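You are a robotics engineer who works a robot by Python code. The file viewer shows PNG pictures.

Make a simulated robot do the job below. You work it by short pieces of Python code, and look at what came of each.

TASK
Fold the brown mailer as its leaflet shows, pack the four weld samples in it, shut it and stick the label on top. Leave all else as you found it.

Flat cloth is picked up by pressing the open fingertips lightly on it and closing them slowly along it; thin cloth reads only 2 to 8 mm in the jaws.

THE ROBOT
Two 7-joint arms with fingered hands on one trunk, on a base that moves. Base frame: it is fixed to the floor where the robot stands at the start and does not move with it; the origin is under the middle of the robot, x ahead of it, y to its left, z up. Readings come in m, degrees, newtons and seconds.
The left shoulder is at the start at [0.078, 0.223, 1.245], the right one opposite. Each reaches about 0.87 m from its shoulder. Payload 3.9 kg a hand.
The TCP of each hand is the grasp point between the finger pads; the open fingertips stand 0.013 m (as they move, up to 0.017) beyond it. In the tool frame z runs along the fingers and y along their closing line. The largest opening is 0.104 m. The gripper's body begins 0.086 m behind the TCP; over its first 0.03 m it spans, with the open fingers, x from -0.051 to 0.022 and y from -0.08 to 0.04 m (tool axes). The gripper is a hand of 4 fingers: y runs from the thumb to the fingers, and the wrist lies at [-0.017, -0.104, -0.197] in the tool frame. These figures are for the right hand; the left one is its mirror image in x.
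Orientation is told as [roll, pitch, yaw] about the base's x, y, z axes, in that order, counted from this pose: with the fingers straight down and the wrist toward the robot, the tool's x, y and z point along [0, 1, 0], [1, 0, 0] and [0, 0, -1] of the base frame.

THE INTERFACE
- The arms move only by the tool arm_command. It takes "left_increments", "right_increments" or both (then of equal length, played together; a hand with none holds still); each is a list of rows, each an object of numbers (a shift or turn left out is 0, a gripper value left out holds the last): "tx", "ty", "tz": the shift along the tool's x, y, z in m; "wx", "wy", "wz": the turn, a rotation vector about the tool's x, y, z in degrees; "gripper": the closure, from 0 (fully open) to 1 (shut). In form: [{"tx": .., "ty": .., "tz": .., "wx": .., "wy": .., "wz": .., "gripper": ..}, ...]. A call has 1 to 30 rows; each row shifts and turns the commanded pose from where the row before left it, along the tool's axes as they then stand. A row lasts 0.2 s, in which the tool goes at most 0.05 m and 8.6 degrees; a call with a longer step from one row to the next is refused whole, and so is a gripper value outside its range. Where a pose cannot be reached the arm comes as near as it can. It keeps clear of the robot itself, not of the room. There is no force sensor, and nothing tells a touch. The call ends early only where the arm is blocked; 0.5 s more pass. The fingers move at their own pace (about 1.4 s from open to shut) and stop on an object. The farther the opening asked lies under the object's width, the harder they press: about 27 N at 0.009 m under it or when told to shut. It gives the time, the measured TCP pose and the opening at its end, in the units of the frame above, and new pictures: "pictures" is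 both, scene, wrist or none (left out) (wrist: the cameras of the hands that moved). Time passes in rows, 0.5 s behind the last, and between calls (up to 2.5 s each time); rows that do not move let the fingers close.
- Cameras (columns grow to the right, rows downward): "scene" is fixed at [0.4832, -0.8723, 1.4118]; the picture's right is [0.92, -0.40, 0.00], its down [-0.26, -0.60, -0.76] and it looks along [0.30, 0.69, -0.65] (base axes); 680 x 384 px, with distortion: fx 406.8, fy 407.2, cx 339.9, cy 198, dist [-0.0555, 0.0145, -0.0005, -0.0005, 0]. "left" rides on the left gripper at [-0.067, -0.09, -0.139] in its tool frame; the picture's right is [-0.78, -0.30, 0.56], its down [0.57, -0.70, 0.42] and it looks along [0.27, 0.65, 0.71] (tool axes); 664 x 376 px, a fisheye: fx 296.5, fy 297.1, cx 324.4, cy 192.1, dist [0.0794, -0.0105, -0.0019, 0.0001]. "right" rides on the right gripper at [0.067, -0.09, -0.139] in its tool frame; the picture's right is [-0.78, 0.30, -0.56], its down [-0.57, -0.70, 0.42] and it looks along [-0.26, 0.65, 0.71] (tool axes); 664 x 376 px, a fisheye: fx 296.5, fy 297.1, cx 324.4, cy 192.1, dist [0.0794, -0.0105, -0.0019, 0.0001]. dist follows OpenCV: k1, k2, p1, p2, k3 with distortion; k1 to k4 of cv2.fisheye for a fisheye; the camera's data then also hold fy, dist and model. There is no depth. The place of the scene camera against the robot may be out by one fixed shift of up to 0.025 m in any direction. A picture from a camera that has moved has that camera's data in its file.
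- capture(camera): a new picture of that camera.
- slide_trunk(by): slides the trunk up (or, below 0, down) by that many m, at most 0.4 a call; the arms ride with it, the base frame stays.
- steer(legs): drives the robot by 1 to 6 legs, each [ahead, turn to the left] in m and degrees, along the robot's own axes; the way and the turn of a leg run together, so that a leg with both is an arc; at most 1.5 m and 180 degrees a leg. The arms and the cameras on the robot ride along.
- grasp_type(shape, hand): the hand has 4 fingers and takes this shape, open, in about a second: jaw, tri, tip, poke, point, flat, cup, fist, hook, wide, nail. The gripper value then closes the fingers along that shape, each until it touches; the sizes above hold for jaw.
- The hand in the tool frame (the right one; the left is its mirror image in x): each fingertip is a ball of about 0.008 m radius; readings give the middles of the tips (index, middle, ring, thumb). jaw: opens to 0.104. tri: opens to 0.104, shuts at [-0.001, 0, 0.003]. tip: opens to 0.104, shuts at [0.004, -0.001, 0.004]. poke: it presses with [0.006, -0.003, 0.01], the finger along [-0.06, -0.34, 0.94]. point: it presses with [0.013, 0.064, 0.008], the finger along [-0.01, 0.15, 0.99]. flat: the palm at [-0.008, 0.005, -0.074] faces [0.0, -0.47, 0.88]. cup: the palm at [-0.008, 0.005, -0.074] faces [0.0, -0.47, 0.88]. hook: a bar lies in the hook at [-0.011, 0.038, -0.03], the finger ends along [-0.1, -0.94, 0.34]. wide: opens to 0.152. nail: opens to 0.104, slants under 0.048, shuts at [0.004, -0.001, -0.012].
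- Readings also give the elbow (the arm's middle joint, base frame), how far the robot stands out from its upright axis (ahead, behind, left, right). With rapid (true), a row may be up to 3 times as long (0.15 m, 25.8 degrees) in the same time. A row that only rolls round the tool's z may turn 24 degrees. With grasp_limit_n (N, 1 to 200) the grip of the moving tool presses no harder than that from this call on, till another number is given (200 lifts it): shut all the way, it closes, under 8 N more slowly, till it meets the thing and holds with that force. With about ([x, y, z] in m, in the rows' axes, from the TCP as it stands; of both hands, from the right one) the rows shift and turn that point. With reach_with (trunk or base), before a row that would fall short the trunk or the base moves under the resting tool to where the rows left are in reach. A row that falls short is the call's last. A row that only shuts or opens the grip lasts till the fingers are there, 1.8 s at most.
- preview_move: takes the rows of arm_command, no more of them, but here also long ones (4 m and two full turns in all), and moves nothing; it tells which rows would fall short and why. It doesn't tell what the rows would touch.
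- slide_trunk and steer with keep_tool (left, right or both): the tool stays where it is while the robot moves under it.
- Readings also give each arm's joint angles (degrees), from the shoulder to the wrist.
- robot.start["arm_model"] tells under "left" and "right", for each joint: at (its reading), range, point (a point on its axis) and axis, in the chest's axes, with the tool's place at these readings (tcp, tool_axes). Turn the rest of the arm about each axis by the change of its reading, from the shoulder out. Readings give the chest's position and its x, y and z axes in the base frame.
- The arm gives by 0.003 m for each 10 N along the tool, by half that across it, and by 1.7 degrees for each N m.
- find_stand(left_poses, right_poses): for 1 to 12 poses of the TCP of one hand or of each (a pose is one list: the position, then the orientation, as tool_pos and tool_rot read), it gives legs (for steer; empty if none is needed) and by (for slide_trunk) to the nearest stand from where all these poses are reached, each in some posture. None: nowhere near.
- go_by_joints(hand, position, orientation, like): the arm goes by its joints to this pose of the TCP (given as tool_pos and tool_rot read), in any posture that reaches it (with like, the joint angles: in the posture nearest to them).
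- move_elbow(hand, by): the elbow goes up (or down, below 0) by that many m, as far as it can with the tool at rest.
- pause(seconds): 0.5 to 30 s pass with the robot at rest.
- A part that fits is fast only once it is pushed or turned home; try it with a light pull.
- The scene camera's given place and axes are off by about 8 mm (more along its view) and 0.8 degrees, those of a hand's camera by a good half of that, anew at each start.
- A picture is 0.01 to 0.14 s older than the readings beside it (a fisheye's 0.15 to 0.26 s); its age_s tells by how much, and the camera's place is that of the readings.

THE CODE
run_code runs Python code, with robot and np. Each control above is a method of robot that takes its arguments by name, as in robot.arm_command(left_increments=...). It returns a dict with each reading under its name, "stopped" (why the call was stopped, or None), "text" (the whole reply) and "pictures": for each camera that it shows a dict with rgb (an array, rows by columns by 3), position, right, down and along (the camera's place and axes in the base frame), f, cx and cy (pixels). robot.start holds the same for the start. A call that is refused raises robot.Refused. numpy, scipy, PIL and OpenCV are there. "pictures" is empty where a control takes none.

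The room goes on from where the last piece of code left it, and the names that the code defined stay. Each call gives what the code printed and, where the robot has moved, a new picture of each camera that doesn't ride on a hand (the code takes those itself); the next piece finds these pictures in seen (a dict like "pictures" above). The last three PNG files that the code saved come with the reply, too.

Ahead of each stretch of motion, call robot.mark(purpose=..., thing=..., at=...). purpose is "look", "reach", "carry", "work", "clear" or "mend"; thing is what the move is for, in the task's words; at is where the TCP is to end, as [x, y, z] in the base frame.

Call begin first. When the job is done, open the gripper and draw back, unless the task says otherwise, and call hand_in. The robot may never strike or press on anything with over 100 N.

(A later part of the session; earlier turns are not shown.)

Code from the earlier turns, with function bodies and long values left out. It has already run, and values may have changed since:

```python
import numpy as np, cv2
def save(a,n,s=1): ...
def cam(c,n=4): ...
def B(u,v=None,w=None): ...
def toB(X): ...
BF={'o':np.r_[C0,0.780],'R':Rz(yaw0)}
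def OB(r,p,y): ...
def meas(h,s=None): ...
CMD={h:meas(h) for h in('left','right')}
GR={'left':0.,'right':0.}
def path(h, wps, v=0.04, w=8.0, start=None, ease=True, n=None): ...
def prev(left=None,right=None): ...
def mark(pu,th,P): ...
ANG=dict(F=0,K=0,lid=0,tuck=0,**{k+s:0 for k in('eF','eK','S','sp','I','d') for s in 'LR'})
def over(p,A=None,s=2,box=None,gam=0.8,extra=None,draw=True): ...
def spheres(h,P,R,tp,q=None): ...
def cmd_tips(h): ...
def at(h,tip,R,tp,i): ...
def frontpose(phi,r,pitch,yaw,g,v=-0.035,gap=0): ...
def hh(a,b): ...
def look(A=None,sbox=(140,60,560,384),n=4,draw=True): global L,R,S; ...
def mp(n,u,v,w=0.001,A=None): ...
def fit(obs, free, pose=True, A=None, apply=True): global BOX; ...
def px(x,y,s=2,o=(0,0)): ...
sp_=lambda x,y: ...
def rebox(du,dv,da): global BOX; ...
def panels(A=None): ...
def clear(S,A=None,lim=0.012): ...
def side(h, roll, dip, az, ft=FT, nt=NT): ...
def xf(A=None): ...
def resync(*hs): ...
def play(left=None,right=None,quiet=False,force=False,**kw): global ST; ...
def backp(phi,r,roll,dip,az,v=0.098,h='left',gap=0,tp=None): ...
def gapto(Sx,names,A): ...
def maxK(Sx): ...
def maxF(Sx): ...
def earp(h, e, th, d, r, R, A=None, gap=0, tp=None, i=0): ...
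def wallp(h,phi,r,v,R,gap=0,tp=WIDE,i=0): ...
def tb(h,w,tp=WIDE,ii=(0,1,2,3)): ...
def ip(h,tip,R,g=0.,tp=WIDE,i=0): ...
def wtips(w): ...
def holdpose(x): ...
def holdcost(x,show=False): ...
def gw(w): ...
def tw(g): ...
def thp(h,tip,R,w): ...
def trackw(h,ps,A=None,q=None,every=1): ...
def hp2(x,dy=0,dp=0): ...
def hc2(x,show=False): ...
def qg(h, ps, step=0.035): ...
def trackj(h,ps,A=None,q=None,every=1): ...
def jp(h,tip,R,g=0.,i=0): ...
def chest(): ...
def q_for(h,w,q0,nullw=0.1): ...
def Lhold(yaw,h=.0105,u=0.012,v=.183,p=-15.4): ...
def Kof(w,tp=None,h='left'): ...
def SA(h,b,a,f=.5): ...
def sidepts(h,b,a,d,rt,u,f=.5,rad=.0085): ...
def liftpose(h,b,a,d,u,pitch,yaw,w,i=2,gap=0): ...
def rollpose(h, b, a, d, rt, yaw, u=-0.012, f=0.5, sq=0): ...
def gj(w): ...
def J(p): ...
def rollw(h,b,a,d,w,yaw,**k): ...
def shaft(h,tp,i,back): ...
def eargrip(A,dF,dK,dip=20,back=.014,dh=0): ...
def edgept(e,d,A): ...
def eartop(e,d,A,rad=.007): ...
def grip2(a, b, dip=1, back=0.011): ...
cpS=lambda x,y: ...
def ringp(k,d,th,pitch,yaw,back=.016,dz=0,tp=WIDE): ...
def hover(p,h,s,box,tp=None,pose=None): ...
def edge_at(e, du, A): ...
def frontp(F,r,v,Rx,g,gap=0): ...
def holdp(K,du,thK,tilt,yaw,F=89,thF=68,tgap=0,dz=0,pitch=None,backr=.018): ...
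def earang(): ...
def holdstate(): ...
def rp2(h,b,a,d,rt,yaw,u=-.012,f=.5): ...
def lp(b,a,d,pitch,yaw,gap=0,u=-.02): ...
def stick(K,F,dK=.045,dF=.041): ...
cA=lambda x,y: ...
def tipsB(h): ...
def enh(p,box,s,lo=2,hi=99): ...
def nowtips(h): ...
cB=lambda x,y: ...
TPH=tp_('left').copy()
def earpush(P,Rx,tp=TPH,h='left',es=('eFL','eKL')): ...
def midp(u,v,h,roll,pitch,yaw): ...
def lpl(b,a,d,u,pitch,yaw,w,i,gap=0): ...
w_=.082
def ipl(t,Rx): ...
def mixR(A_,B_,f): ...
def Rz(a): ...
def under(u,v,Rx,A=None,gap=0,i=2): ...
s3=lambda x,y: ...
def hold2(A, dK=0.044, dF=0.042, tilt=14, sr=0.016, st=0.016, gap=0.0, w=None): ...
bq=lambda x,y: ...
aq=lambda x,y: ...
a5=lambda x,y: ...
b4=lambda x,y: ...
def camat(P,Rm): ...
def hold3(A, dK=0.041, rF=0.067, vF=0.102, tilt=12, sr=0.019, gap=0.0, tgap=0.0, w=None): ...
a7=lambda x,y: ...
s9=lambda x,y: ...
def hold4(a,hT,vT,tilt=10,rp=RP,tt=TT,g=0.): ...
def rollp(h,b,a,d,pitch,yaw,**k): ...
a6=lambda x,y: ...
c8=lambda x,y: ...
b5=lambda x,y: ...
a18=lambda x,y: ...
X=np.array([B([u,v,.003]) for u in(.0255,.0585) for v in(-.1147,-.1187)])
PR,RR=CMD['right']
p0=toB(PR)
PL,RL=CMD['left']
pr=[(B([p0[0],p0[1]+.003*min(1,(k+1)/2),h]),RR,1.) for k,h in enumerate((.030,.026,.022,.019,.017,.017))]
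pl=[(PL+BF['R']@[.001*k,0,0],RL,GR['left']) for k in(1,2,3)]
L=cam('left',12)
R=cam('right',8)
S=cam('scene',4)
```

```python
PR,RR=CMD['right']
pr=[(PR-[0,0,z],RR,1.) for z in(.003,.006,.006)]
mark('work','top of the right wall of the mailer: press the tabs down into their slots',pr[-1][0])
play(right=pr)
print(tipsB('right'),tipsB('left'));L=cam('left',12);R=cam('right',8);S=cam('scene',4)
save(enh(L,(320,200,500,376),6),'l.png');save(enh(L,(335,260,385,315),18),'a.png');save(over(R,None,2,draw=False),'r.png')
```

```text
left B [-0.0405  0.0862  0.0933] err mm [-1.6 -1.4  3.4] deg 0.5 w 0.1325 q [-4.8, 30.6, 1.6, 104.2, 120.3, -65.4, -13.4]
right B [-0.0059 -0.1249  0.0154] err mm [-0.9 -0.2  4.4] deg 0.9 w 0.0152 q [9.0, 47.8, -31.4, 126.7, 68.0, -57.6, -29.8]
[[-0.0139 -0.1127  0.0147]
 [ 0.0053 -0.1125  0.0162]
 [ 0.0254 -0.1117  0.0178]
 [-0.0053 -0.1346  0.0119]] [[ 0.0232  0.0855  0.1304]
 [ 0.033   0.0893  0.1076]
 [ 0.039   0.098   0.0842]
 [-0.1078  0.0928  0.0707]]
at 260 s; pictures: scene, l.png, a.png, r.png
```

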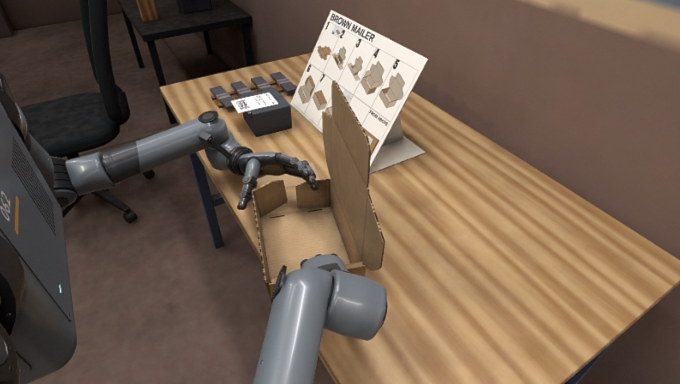

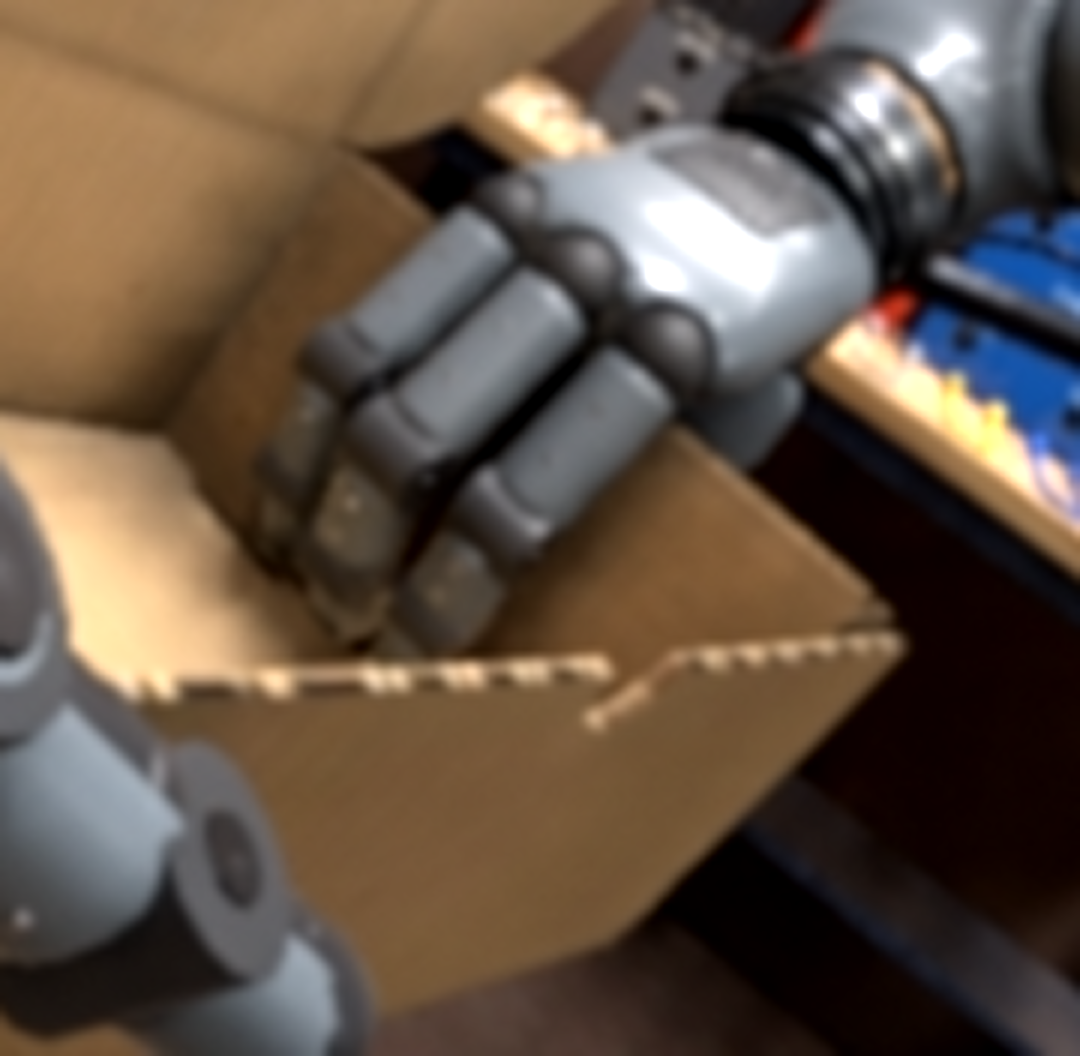

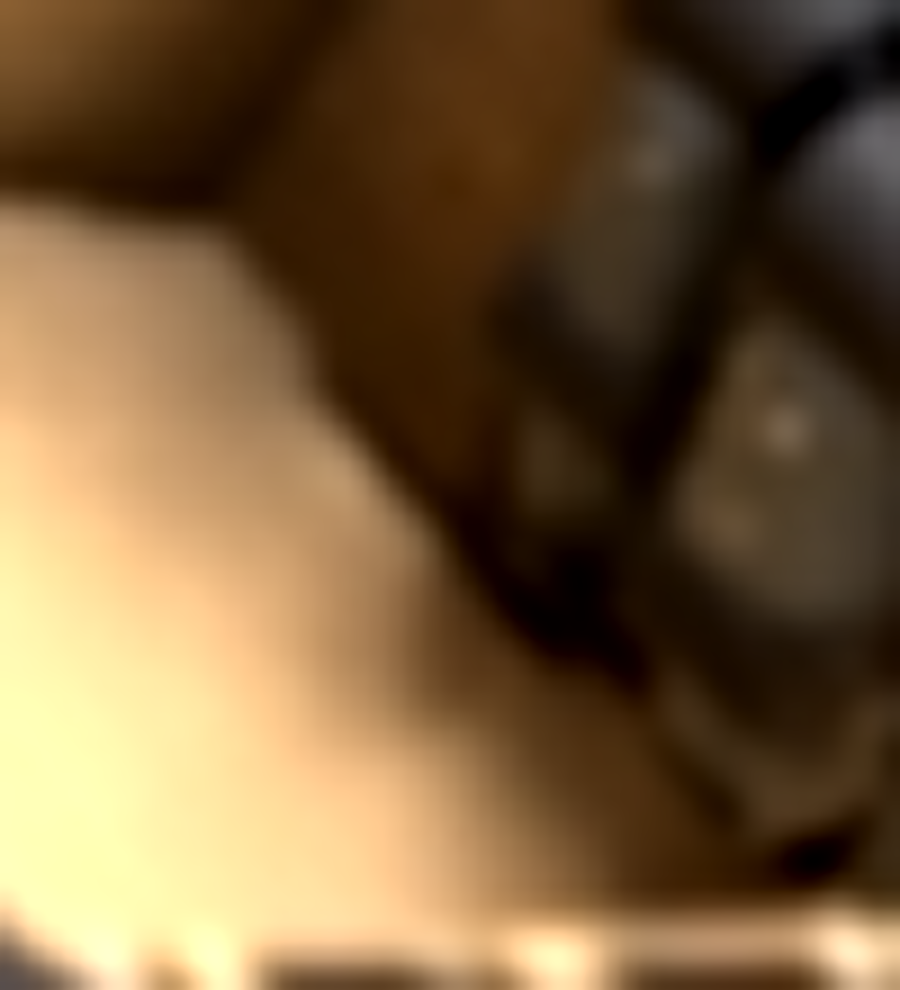

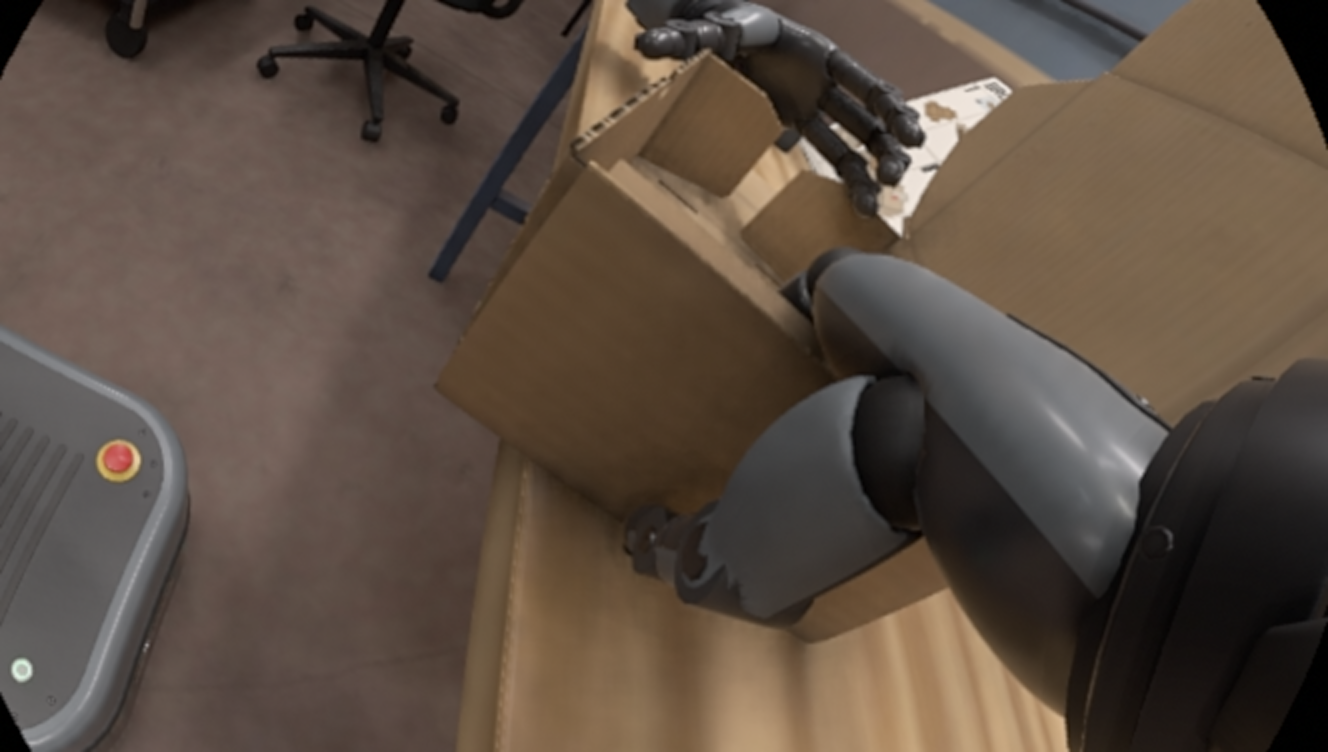

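```python
PR,RR=CMD['right']
pr=[(PR-[0,0,z],RR,1.) for z in(.002,.004,.004)]
mark('work','top of the right wall of the mailer: press the tabs down into their slots',pr[-1][0])
play(right=pr)
print(tipsB('right'),tipsB('left'));L=cam('left',12);R=cam('right',8);S=cam('scene',4)
save(enh(L,(320,200,500,376),6),'l.png');save(enh(L,(335,260,385,315),18),'a.png');save(over(R,None,2,draw=False),'r.png')
```

```text
left B [-0.0408  0.0859  0.0933] err mm [-1.8 -1.7  3.4] deg 0.5 w 0.1334 q [-4.8, 30.6, 1.5, 104.2, 120.2, -65.3, -13.3]
right B [-0.0056 -0.1235  0.0134] err mm [-0.6  1.2  6.4] deg 0.9 w 0.0151 q [9.1, 47.6, -31.7, 126.3, 67.8, -57.4, -30.0]
[[-0.0143 -0.1122  0.0122]
 [ 0.0056 -0.1112  0.0142]
 [ 0.0248 -0.111   0.0155]
 [-0.005  -0.1332  0.0099]] [[ 0.0229  0.0852  0.1304]
 [ 0.0327  0.089   0.1076]
 [ 0.0396  0.0983  0.0849]
 [-0.1128  0.0963  0.0703]]
at 262 s; pictures: scene, l.png, a.png, r.png
```

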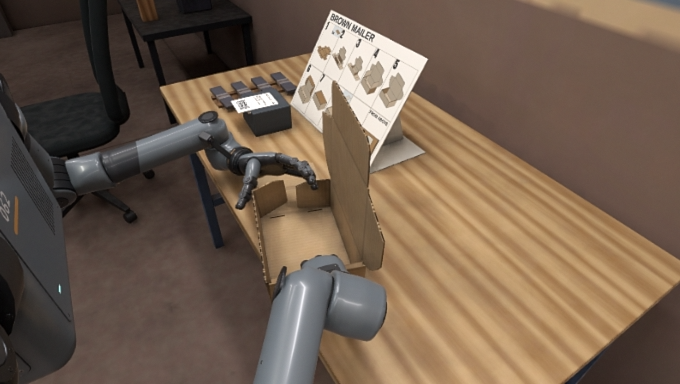

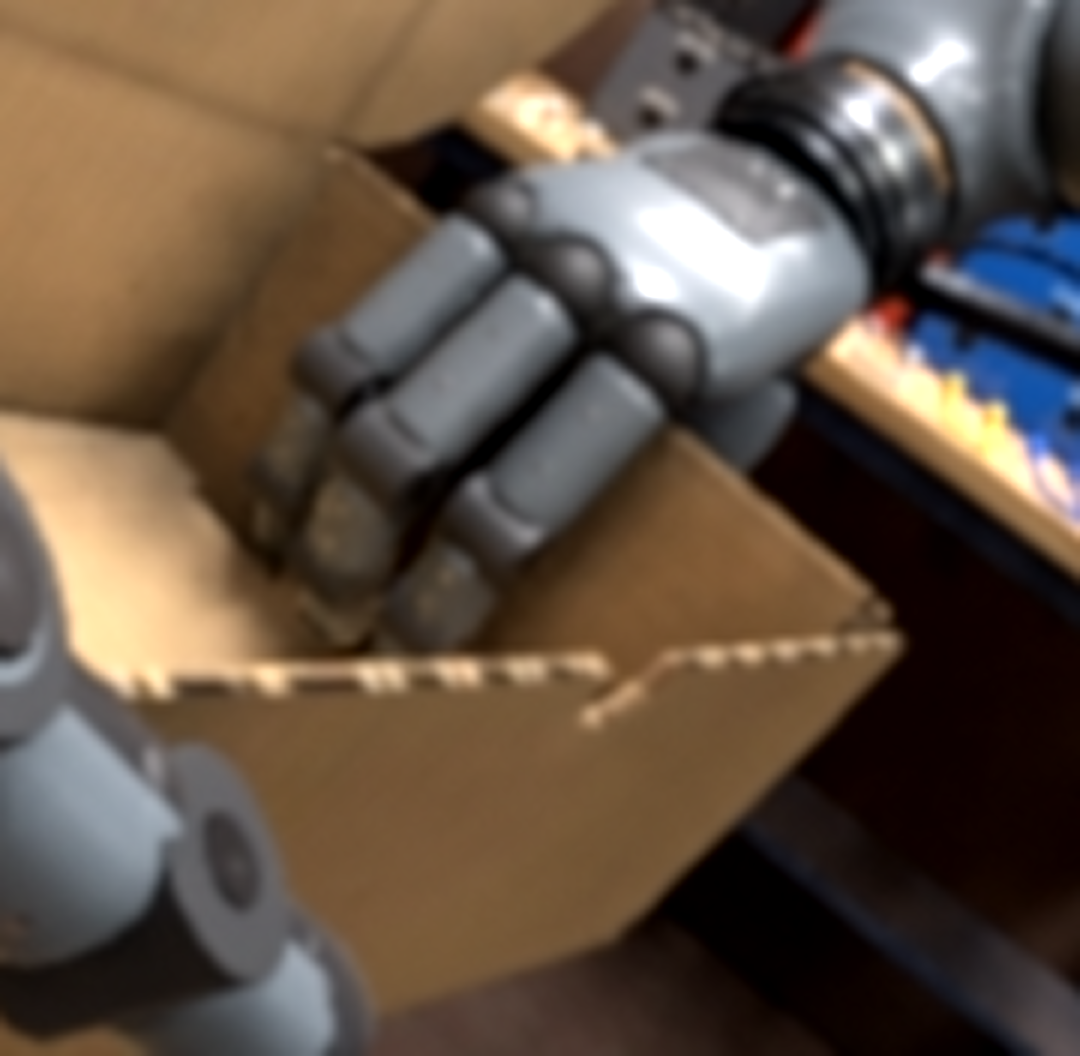

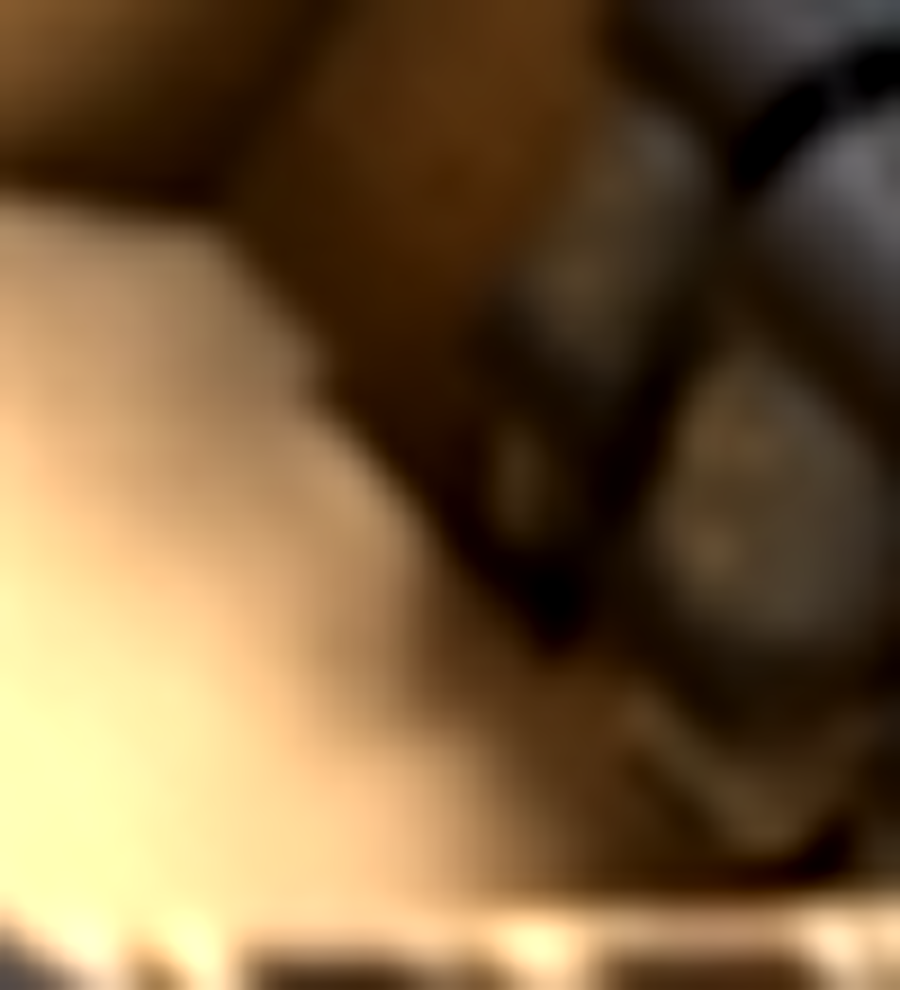

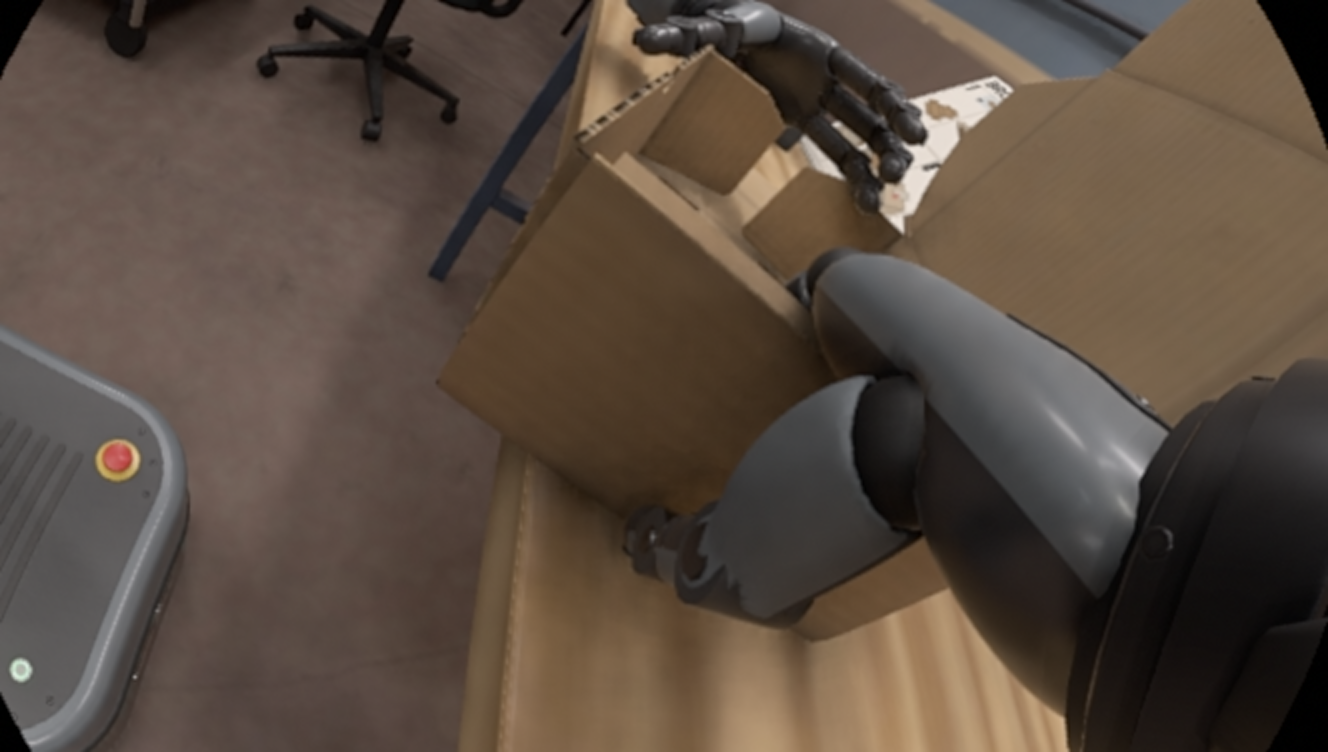

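```python
R=cam('right',16)
save(enh(R,(280,58,340,108),18),'b.png');save(enh(L,(450,285,480,315),30),'a.png');print(toB(R['position']),toB(L['position']))
```

```text
[-0.0738 -0.2398  0.133 ] [-0.1505  0.2162  0.1499]
at 262 s; pictures: b.png, a.png
```

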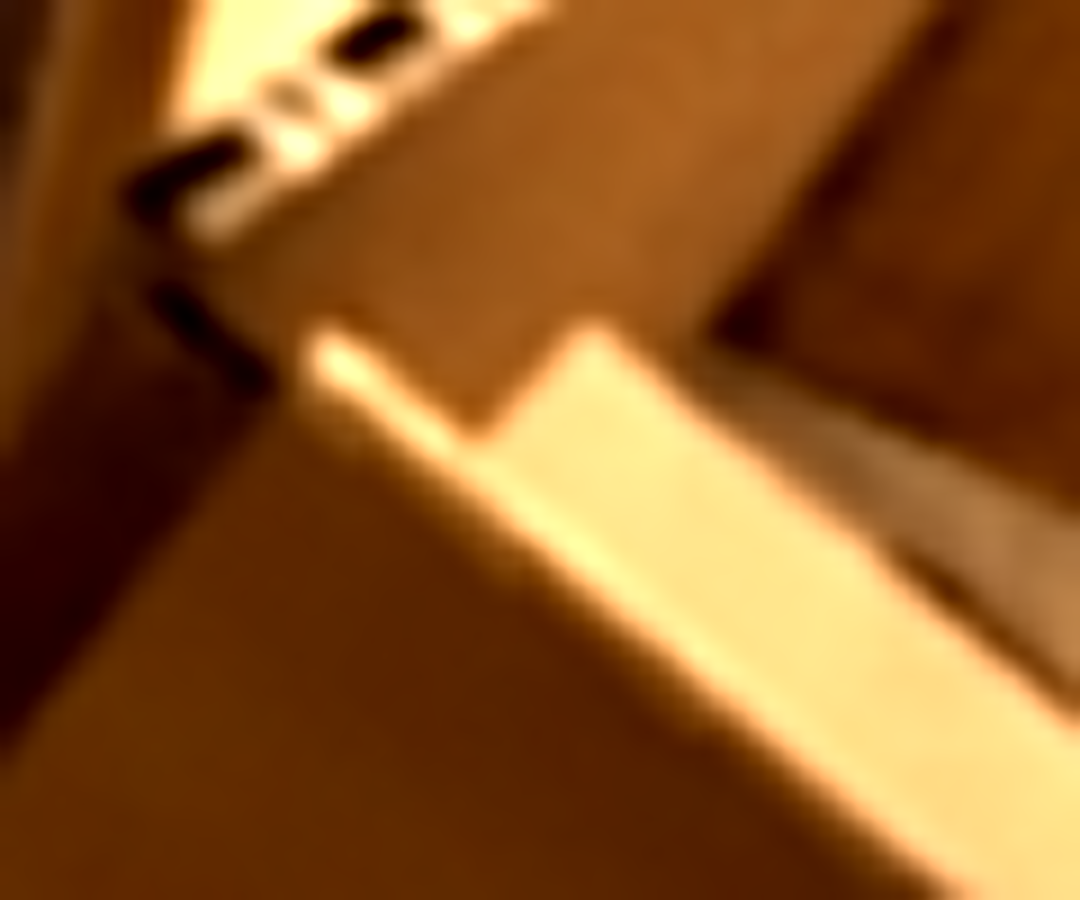

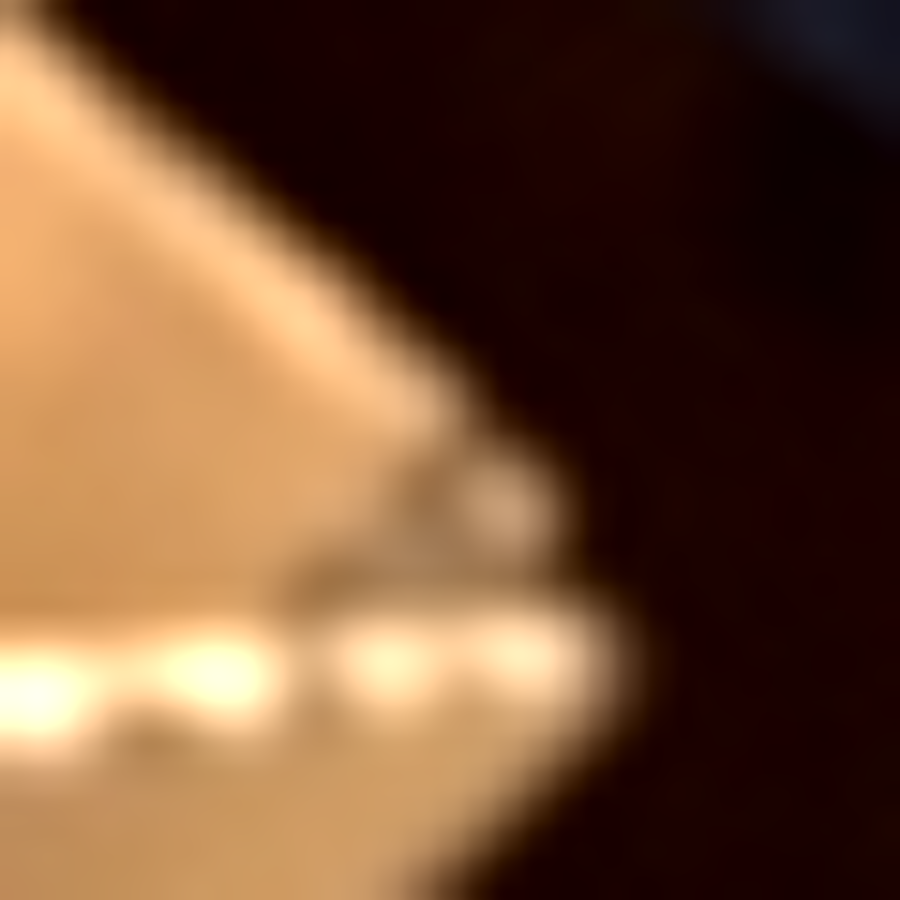

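```python
PR,RR=CMD['right'];p0=toB(PR);print(p0)
g1=gj(.046)
pr=[(B(p0+[0,.001,.004]),RR,gj(.03)),(B(p0+[0,.003,.009]),RR,g1),(B(p0+[0,.008,.011]),RR,g1),(B(p0+[0,.010,.011]),RR,g1),(B(p0+[0,.010,.011]),RR,g1)]
mark('clear','right wall of the mailer: let go to see that it holds',pr[-1][0])
play(right=pr,grasp_limit_n=20)
print(tipsB('right'),tipsB('left'));L=cam('left',12);R=cam('right',8);S=cam('scene',4)
save(enh(L,(320,200,500,376),6),'l.png');save(enh(L,(335,260,385,315),18),'a.png');save(over(R,None,2,draw=False),'r.png')
```

```text
[-0.005  -0.1247  0.007 ]
left B [-0.0395  0.0856  0.0924] err mm [-0.6 -2.1  2.5] deg 0.4 w 0.1333 q [-4.7, 30.6, 1.5, 104.2, 120.2, -65.3, -13.3]
right B [-0.0051 -0.1143  0.0196] err mm [-0.1  0.4  1.6] deg 0.9 w 0.045 q [10.8, 46.6, -32.6, 126.3, 66.7, -58.3, -28.1]
[[-0.0157 -0.0838  0.0215]
 [ 0.0054 -0.0841  0.021 ]
 [ 0.0261 -0.0831  0.0264]
 [-0.0034 -0.145   0.0119]] [[ 0.0242  0.0847  0.1295]
 [ 0.034   0.0885  0.1067]
 [ 0.0415  0.097   0.0838]
 [-0.1129  0.0967  0.0698]]
at 263 s; pictures: scene, l.png, a.png, r.png
```

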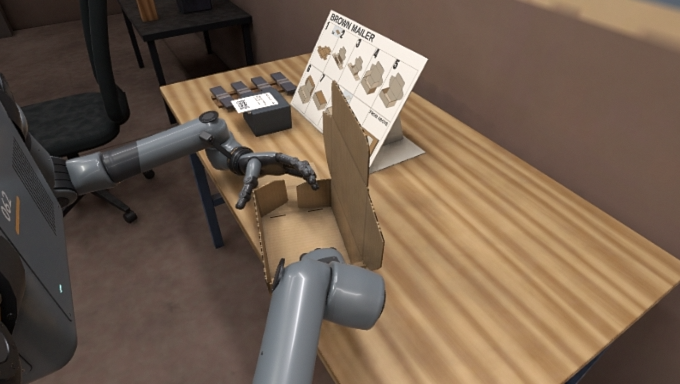

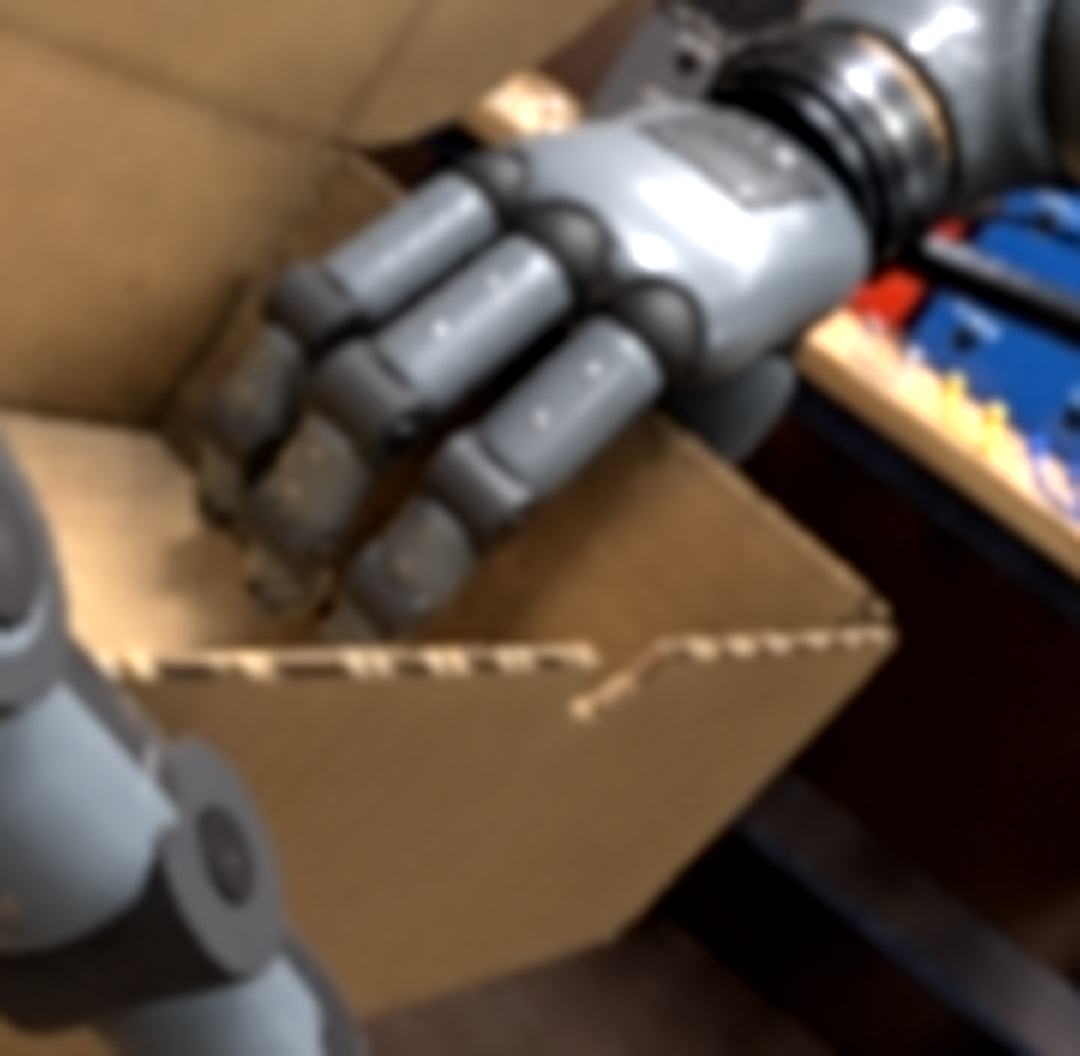

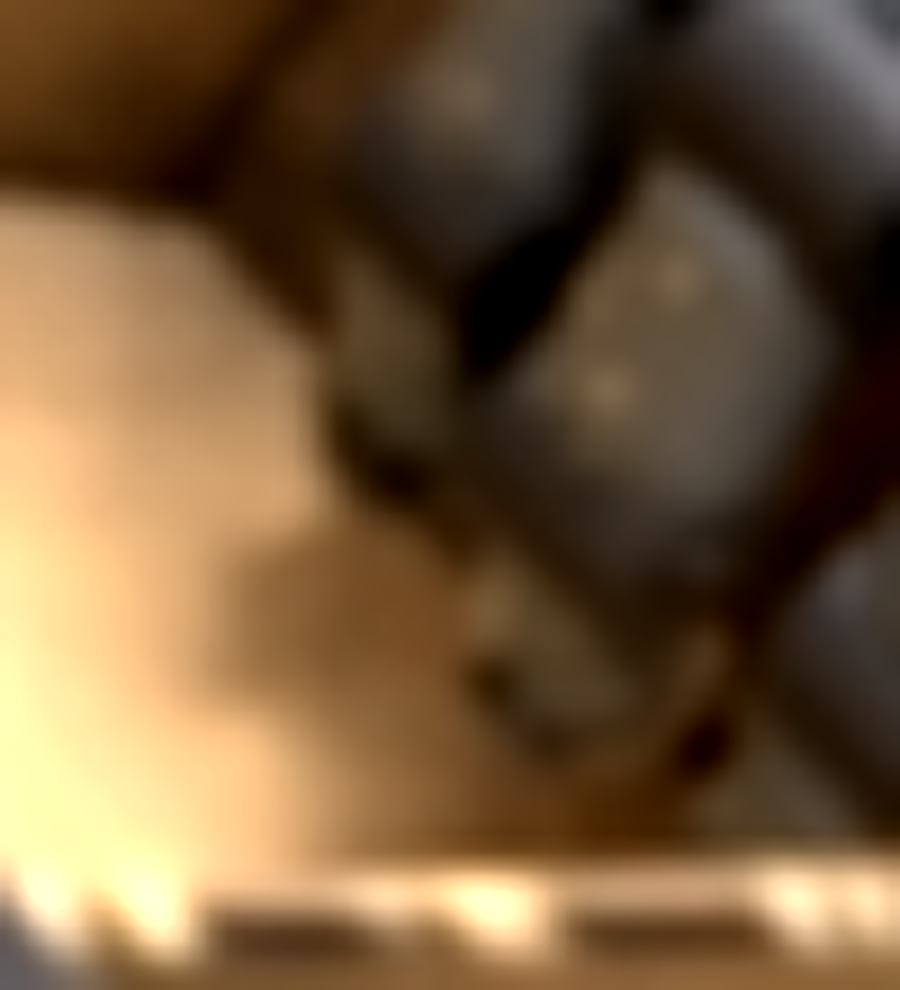

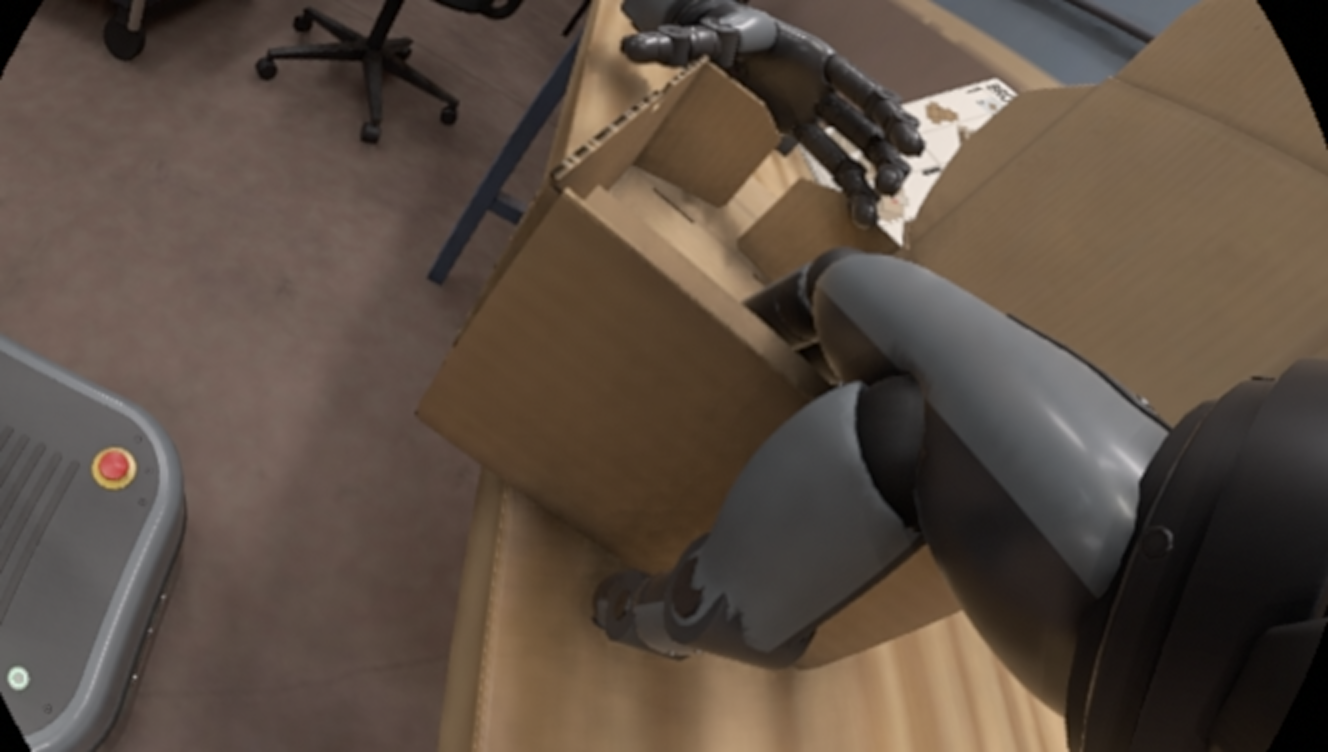

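```python
ANG.update(F=85,K=85,lid=-5,eFL=62,eKL=72,SR=90.5,spR=88,IR=91)
print(w_, TPH)
for v in(.10,.095,.09,.085):
    for u in(0,):
        p=midp(u,v,.052,-76,-14,-2);print(v,toB(p[0]),earpush(p[0],p[1]),clear(spheres('left',p[0],p[1],TPH),{'eFL':140,'eKL':140},.025))
PL,RL=CMD['left'];g82=gw(.082)
def mp(*a): p=midp(*a);return p[0],p[1],g82
wl=[(PL+BF['R']@[-.002,.012,.008],RL,GR['left']),(PL+BF['R']@[.006,.05,.012],RL,GR['left']+.06),mp(-.008,.17,.082,-77,-16,-2),mp(0,.16,.058,-76,-14,-2),mp(0,.105,.052,-76,-14,-2)]
pl=qg('left',path('left',wl,v=.02));trackw('left',pl)
Rf=OB(0,-2.5,90.5);pf=(B([-.005,-.115,.0100]),Rf,GR['right']);pr=path('right',[pf],v=.004,w=4);trackj('right',pr)
prev(pl,pr);
```

```text
0.082 [[ 0.011   0.0479  0.0038]
 [-0.0113  0.0485  0.0045]
 [-0.0339  0.0485  0.0012]
 [ 0.0009 -0.0486  0.0029]]
0.1 [-0.004   0.0981  0.068 ] [np.float64(137.0), np.float64(133.0)] eFL:2(#46) eKL:5(#33) IL:24(#48)
0.095 [-0.004   0.0931  0.068 ] [np.float64(141.5), np.float64(137.0)] eFL:-2(#46) eKL:2(#33) IL:24(#48)
0.09 [-0.004   0.0881  0.068 ] [np.float64(145.5), np.float64(141.0)] eFL:-5(#46) eKL:-1(#33) IL:24(#48)
0.085 [-0.004   0.0831  0.068 ] [np.float64(148.5), np.float64(145.0)] K:25(#30) eFL:-8(#46) eKL:-4(#33) IL:24(#48)
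0 [[0.024, 0.094, 0.132], [0.04, 0.106, 0.087], [-0.11, 0.104, 0.074]] [ -5.  28.   4. 104. 118. -69. -11.] e0.000 m39 F:2(#44) eFL:3(#44) eKL:0(#30)
1 [[0.024, 0.112, 0.136], [0.04, 0.123, 0.091], [-0.11, 0.122, 0.078]] [ -3.  27.   8. 102. 117. -72. -10.] e0.000 m41 F:11(#45) eFL:12(#45) eKL:1(#32)
2 [[0.026, 0.128, 0.136], [0.042, 0.14, 0.091], [-0.101, 0.139, 0.08]] [ -1.  26.  10.  99. 116. -76. -10.] e0.000 m39 eKL:1(#33)
3 [[0.029, 0.144, 0.13], [0.044, 0.156, 0.087], [-0.084, 0.153, 0.083]] [  2.  26.  12.  96. 115. -78.  -9.] e0.000 m37 
4 [[0.042, 0.159, 0.126], [0.055, 0.173, 0.083], [-0.073, 0.169, 0.081]] [  4.  27.  13.  92. 113. -79.  -8.] e0.000 m36 
5 [[0.037, 0.157, 0.106], [0.049, 0.171, 0.065], [-0.055, 0.165, 0.071]] [  5.  26.  12.  91. 111. -78.  -9.] e0.000 m36 
6 [[0.042, 0.146, 0.094], [0.053, 0.16, 0.053], [-0.051, 0.154, 0.06]] [  5.  25.  10.  90. 109. -77.  -9.] e0.000 m37 eFL:5(#46) eKL:7(#7)
7 [[0.044, 0.13, 0.091], [0.054, 0.144, 0.05], [-0.049, 0.138, 0.057]] [  4.  24.   9.  92. 108. -76.  -9.] e0.000 m39 eFL:-7(#46) eKL:-7(#20)
8 [[0.043, 0.108, 0.089], [0.053, 0.122, 0.048], [-0.05, 0.116, 0.056]] [  3.  22.   7.  96. 106. -74.  -8.] e0.000 m41 eFL:-9(#44) eKL:-8(#18)
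9 [[0.041, 0.095, 0.089], [0.052, 0.109, 0.048], [-0.052, 0.103, 0.056]] [  1.  21.   6.  98. 105. -72.  -7.] e0.000 m42 eFL:-9(#42) eKL:-9(#17)
0 [[-0.015, -0.084, 0.018], [0.027, -0.084, 0.022], [-0.004, -0.145, 0.009]] [ 11.  47. -33. 126.  67. -58. -28.] e0.000 m17 floor:8(#20) eFR:10(#11) eKR:7(#37) SR:1(#11) spR:-1(#11) IR:-1(#11) table:1(#46)
1 [[-0.015, -0.084, 0.014], [0.027, -0.084, 0.018], [-0.004, -0.146, 0.008]] [ 13.  47. -35. 126.  64. -60. -24.] e0.000 m17 floor:4(#20) eFR:9(#11) eKR:6(#37) SR:1(#11) spR:-3(#11) IR:-3(#11) table:0(#46)
2 [[-0.015, -0.084, 0.01], [0.027, -0.084, 0.014], [-0.005, -0.146, 0.007]] [ 15.  47. -37. 126.  61. -62. -21.] e0.000 m18 floor:0(#20) eFR:9(#11) eKR:6(#37) SR:1(#10) spR:-3(#11) IR:-3(#11) table:-1(#46)
3 [[-0.014, -0.084, 0.007], [0.027, -0.084, 0.011], [-0.005, -0.146, 0.007]] [ 17.  47. -39. 126.  60. -63. -19.] e0.000 m18 floor:-3(#7) eFR:9(#11) eKR:6(#37) SR:0(#10) spR:-2(#11) IR:-2(#11) table:-1(#46)
10 rows: every row is in reach
left fingertips at the last pose, as now bent (base frame): [[0.719, -0.264, 0.881], [0.727, -0.261, 0.857], [0.735, -0.252, 0.835], [0.581, -0.234, 0.832]]
right fingertips at the last pose, as now bent (base frame): [[0.616, -0.438, 0.787], [0.637, -0.44, 0.787], [0.658, -0.442, 0.791], [0.618, -0.5, 0.787]]
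at 263 s; pictures: scene
```

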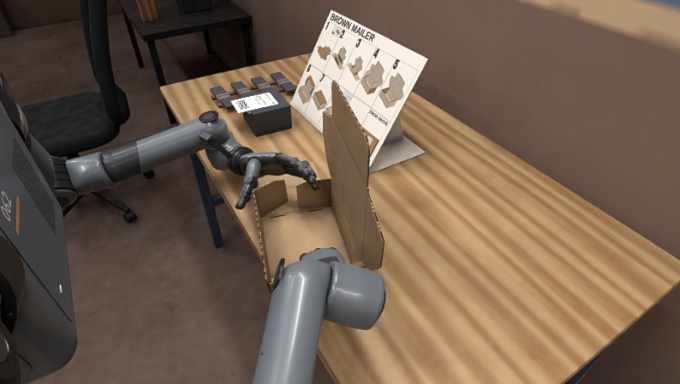

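```python
wl=[(PL+BF['R']@[-.003,.005,.012],RL,GR['left']),(PL+BF['R']@[.004,.05,.018],RL,GR['left']+.08),mp(-.006,.172,.084,-77,-16,-2),mp(0,.165,.06,-76,-14,-2)]
pl=qg('left',path('left',wl,v=.018))
pf=(B([-.005,-.115,.009]),Rf,GR['right']);pr=path('right',[pf],v=.004,w=4)
mark('reach','left ears of the mailer: come round to their outside',pl[-1][0])
play([(PL,RL,GR['left'])]*2+pl,pr,grasp_limit_n=25)
print(tipsB('right'),tipsB('left'));look()
```

```text
left B [-0.0036  0.1623  0.0769] err mm [ 0.5 -0.8  0.9] deg 0.3 w 0.1094 q [5.6, 35.2, 3.1, 88.5, 119.9, -71.0, -12.4]
right B [-0.006  -0.1134  0.0139] err mm [-1.   1.6  4.9] deg 0.2 w 0.0459 q [15.9, 45.5, -37.5, 125.8, 59.4, -65.0, -19.8]
[[-0.016  -0.0828  0.0112]
 [ 0.0048 -0.0815  0.011 ]
 [ 0.0258 -0.0821  0.0161]
 [-0.0065 -0.1444  0.0095]] [[ 0.0412  0.1542  0.0982]
 [ 0.0462  0.1594  0.0776]
 [ 0.0524  0.1688  0.0574]
 [-0.0665  0.1671  0.061 ]]
at 267 s; pictures: scene, l.png, r.png, s.png
```

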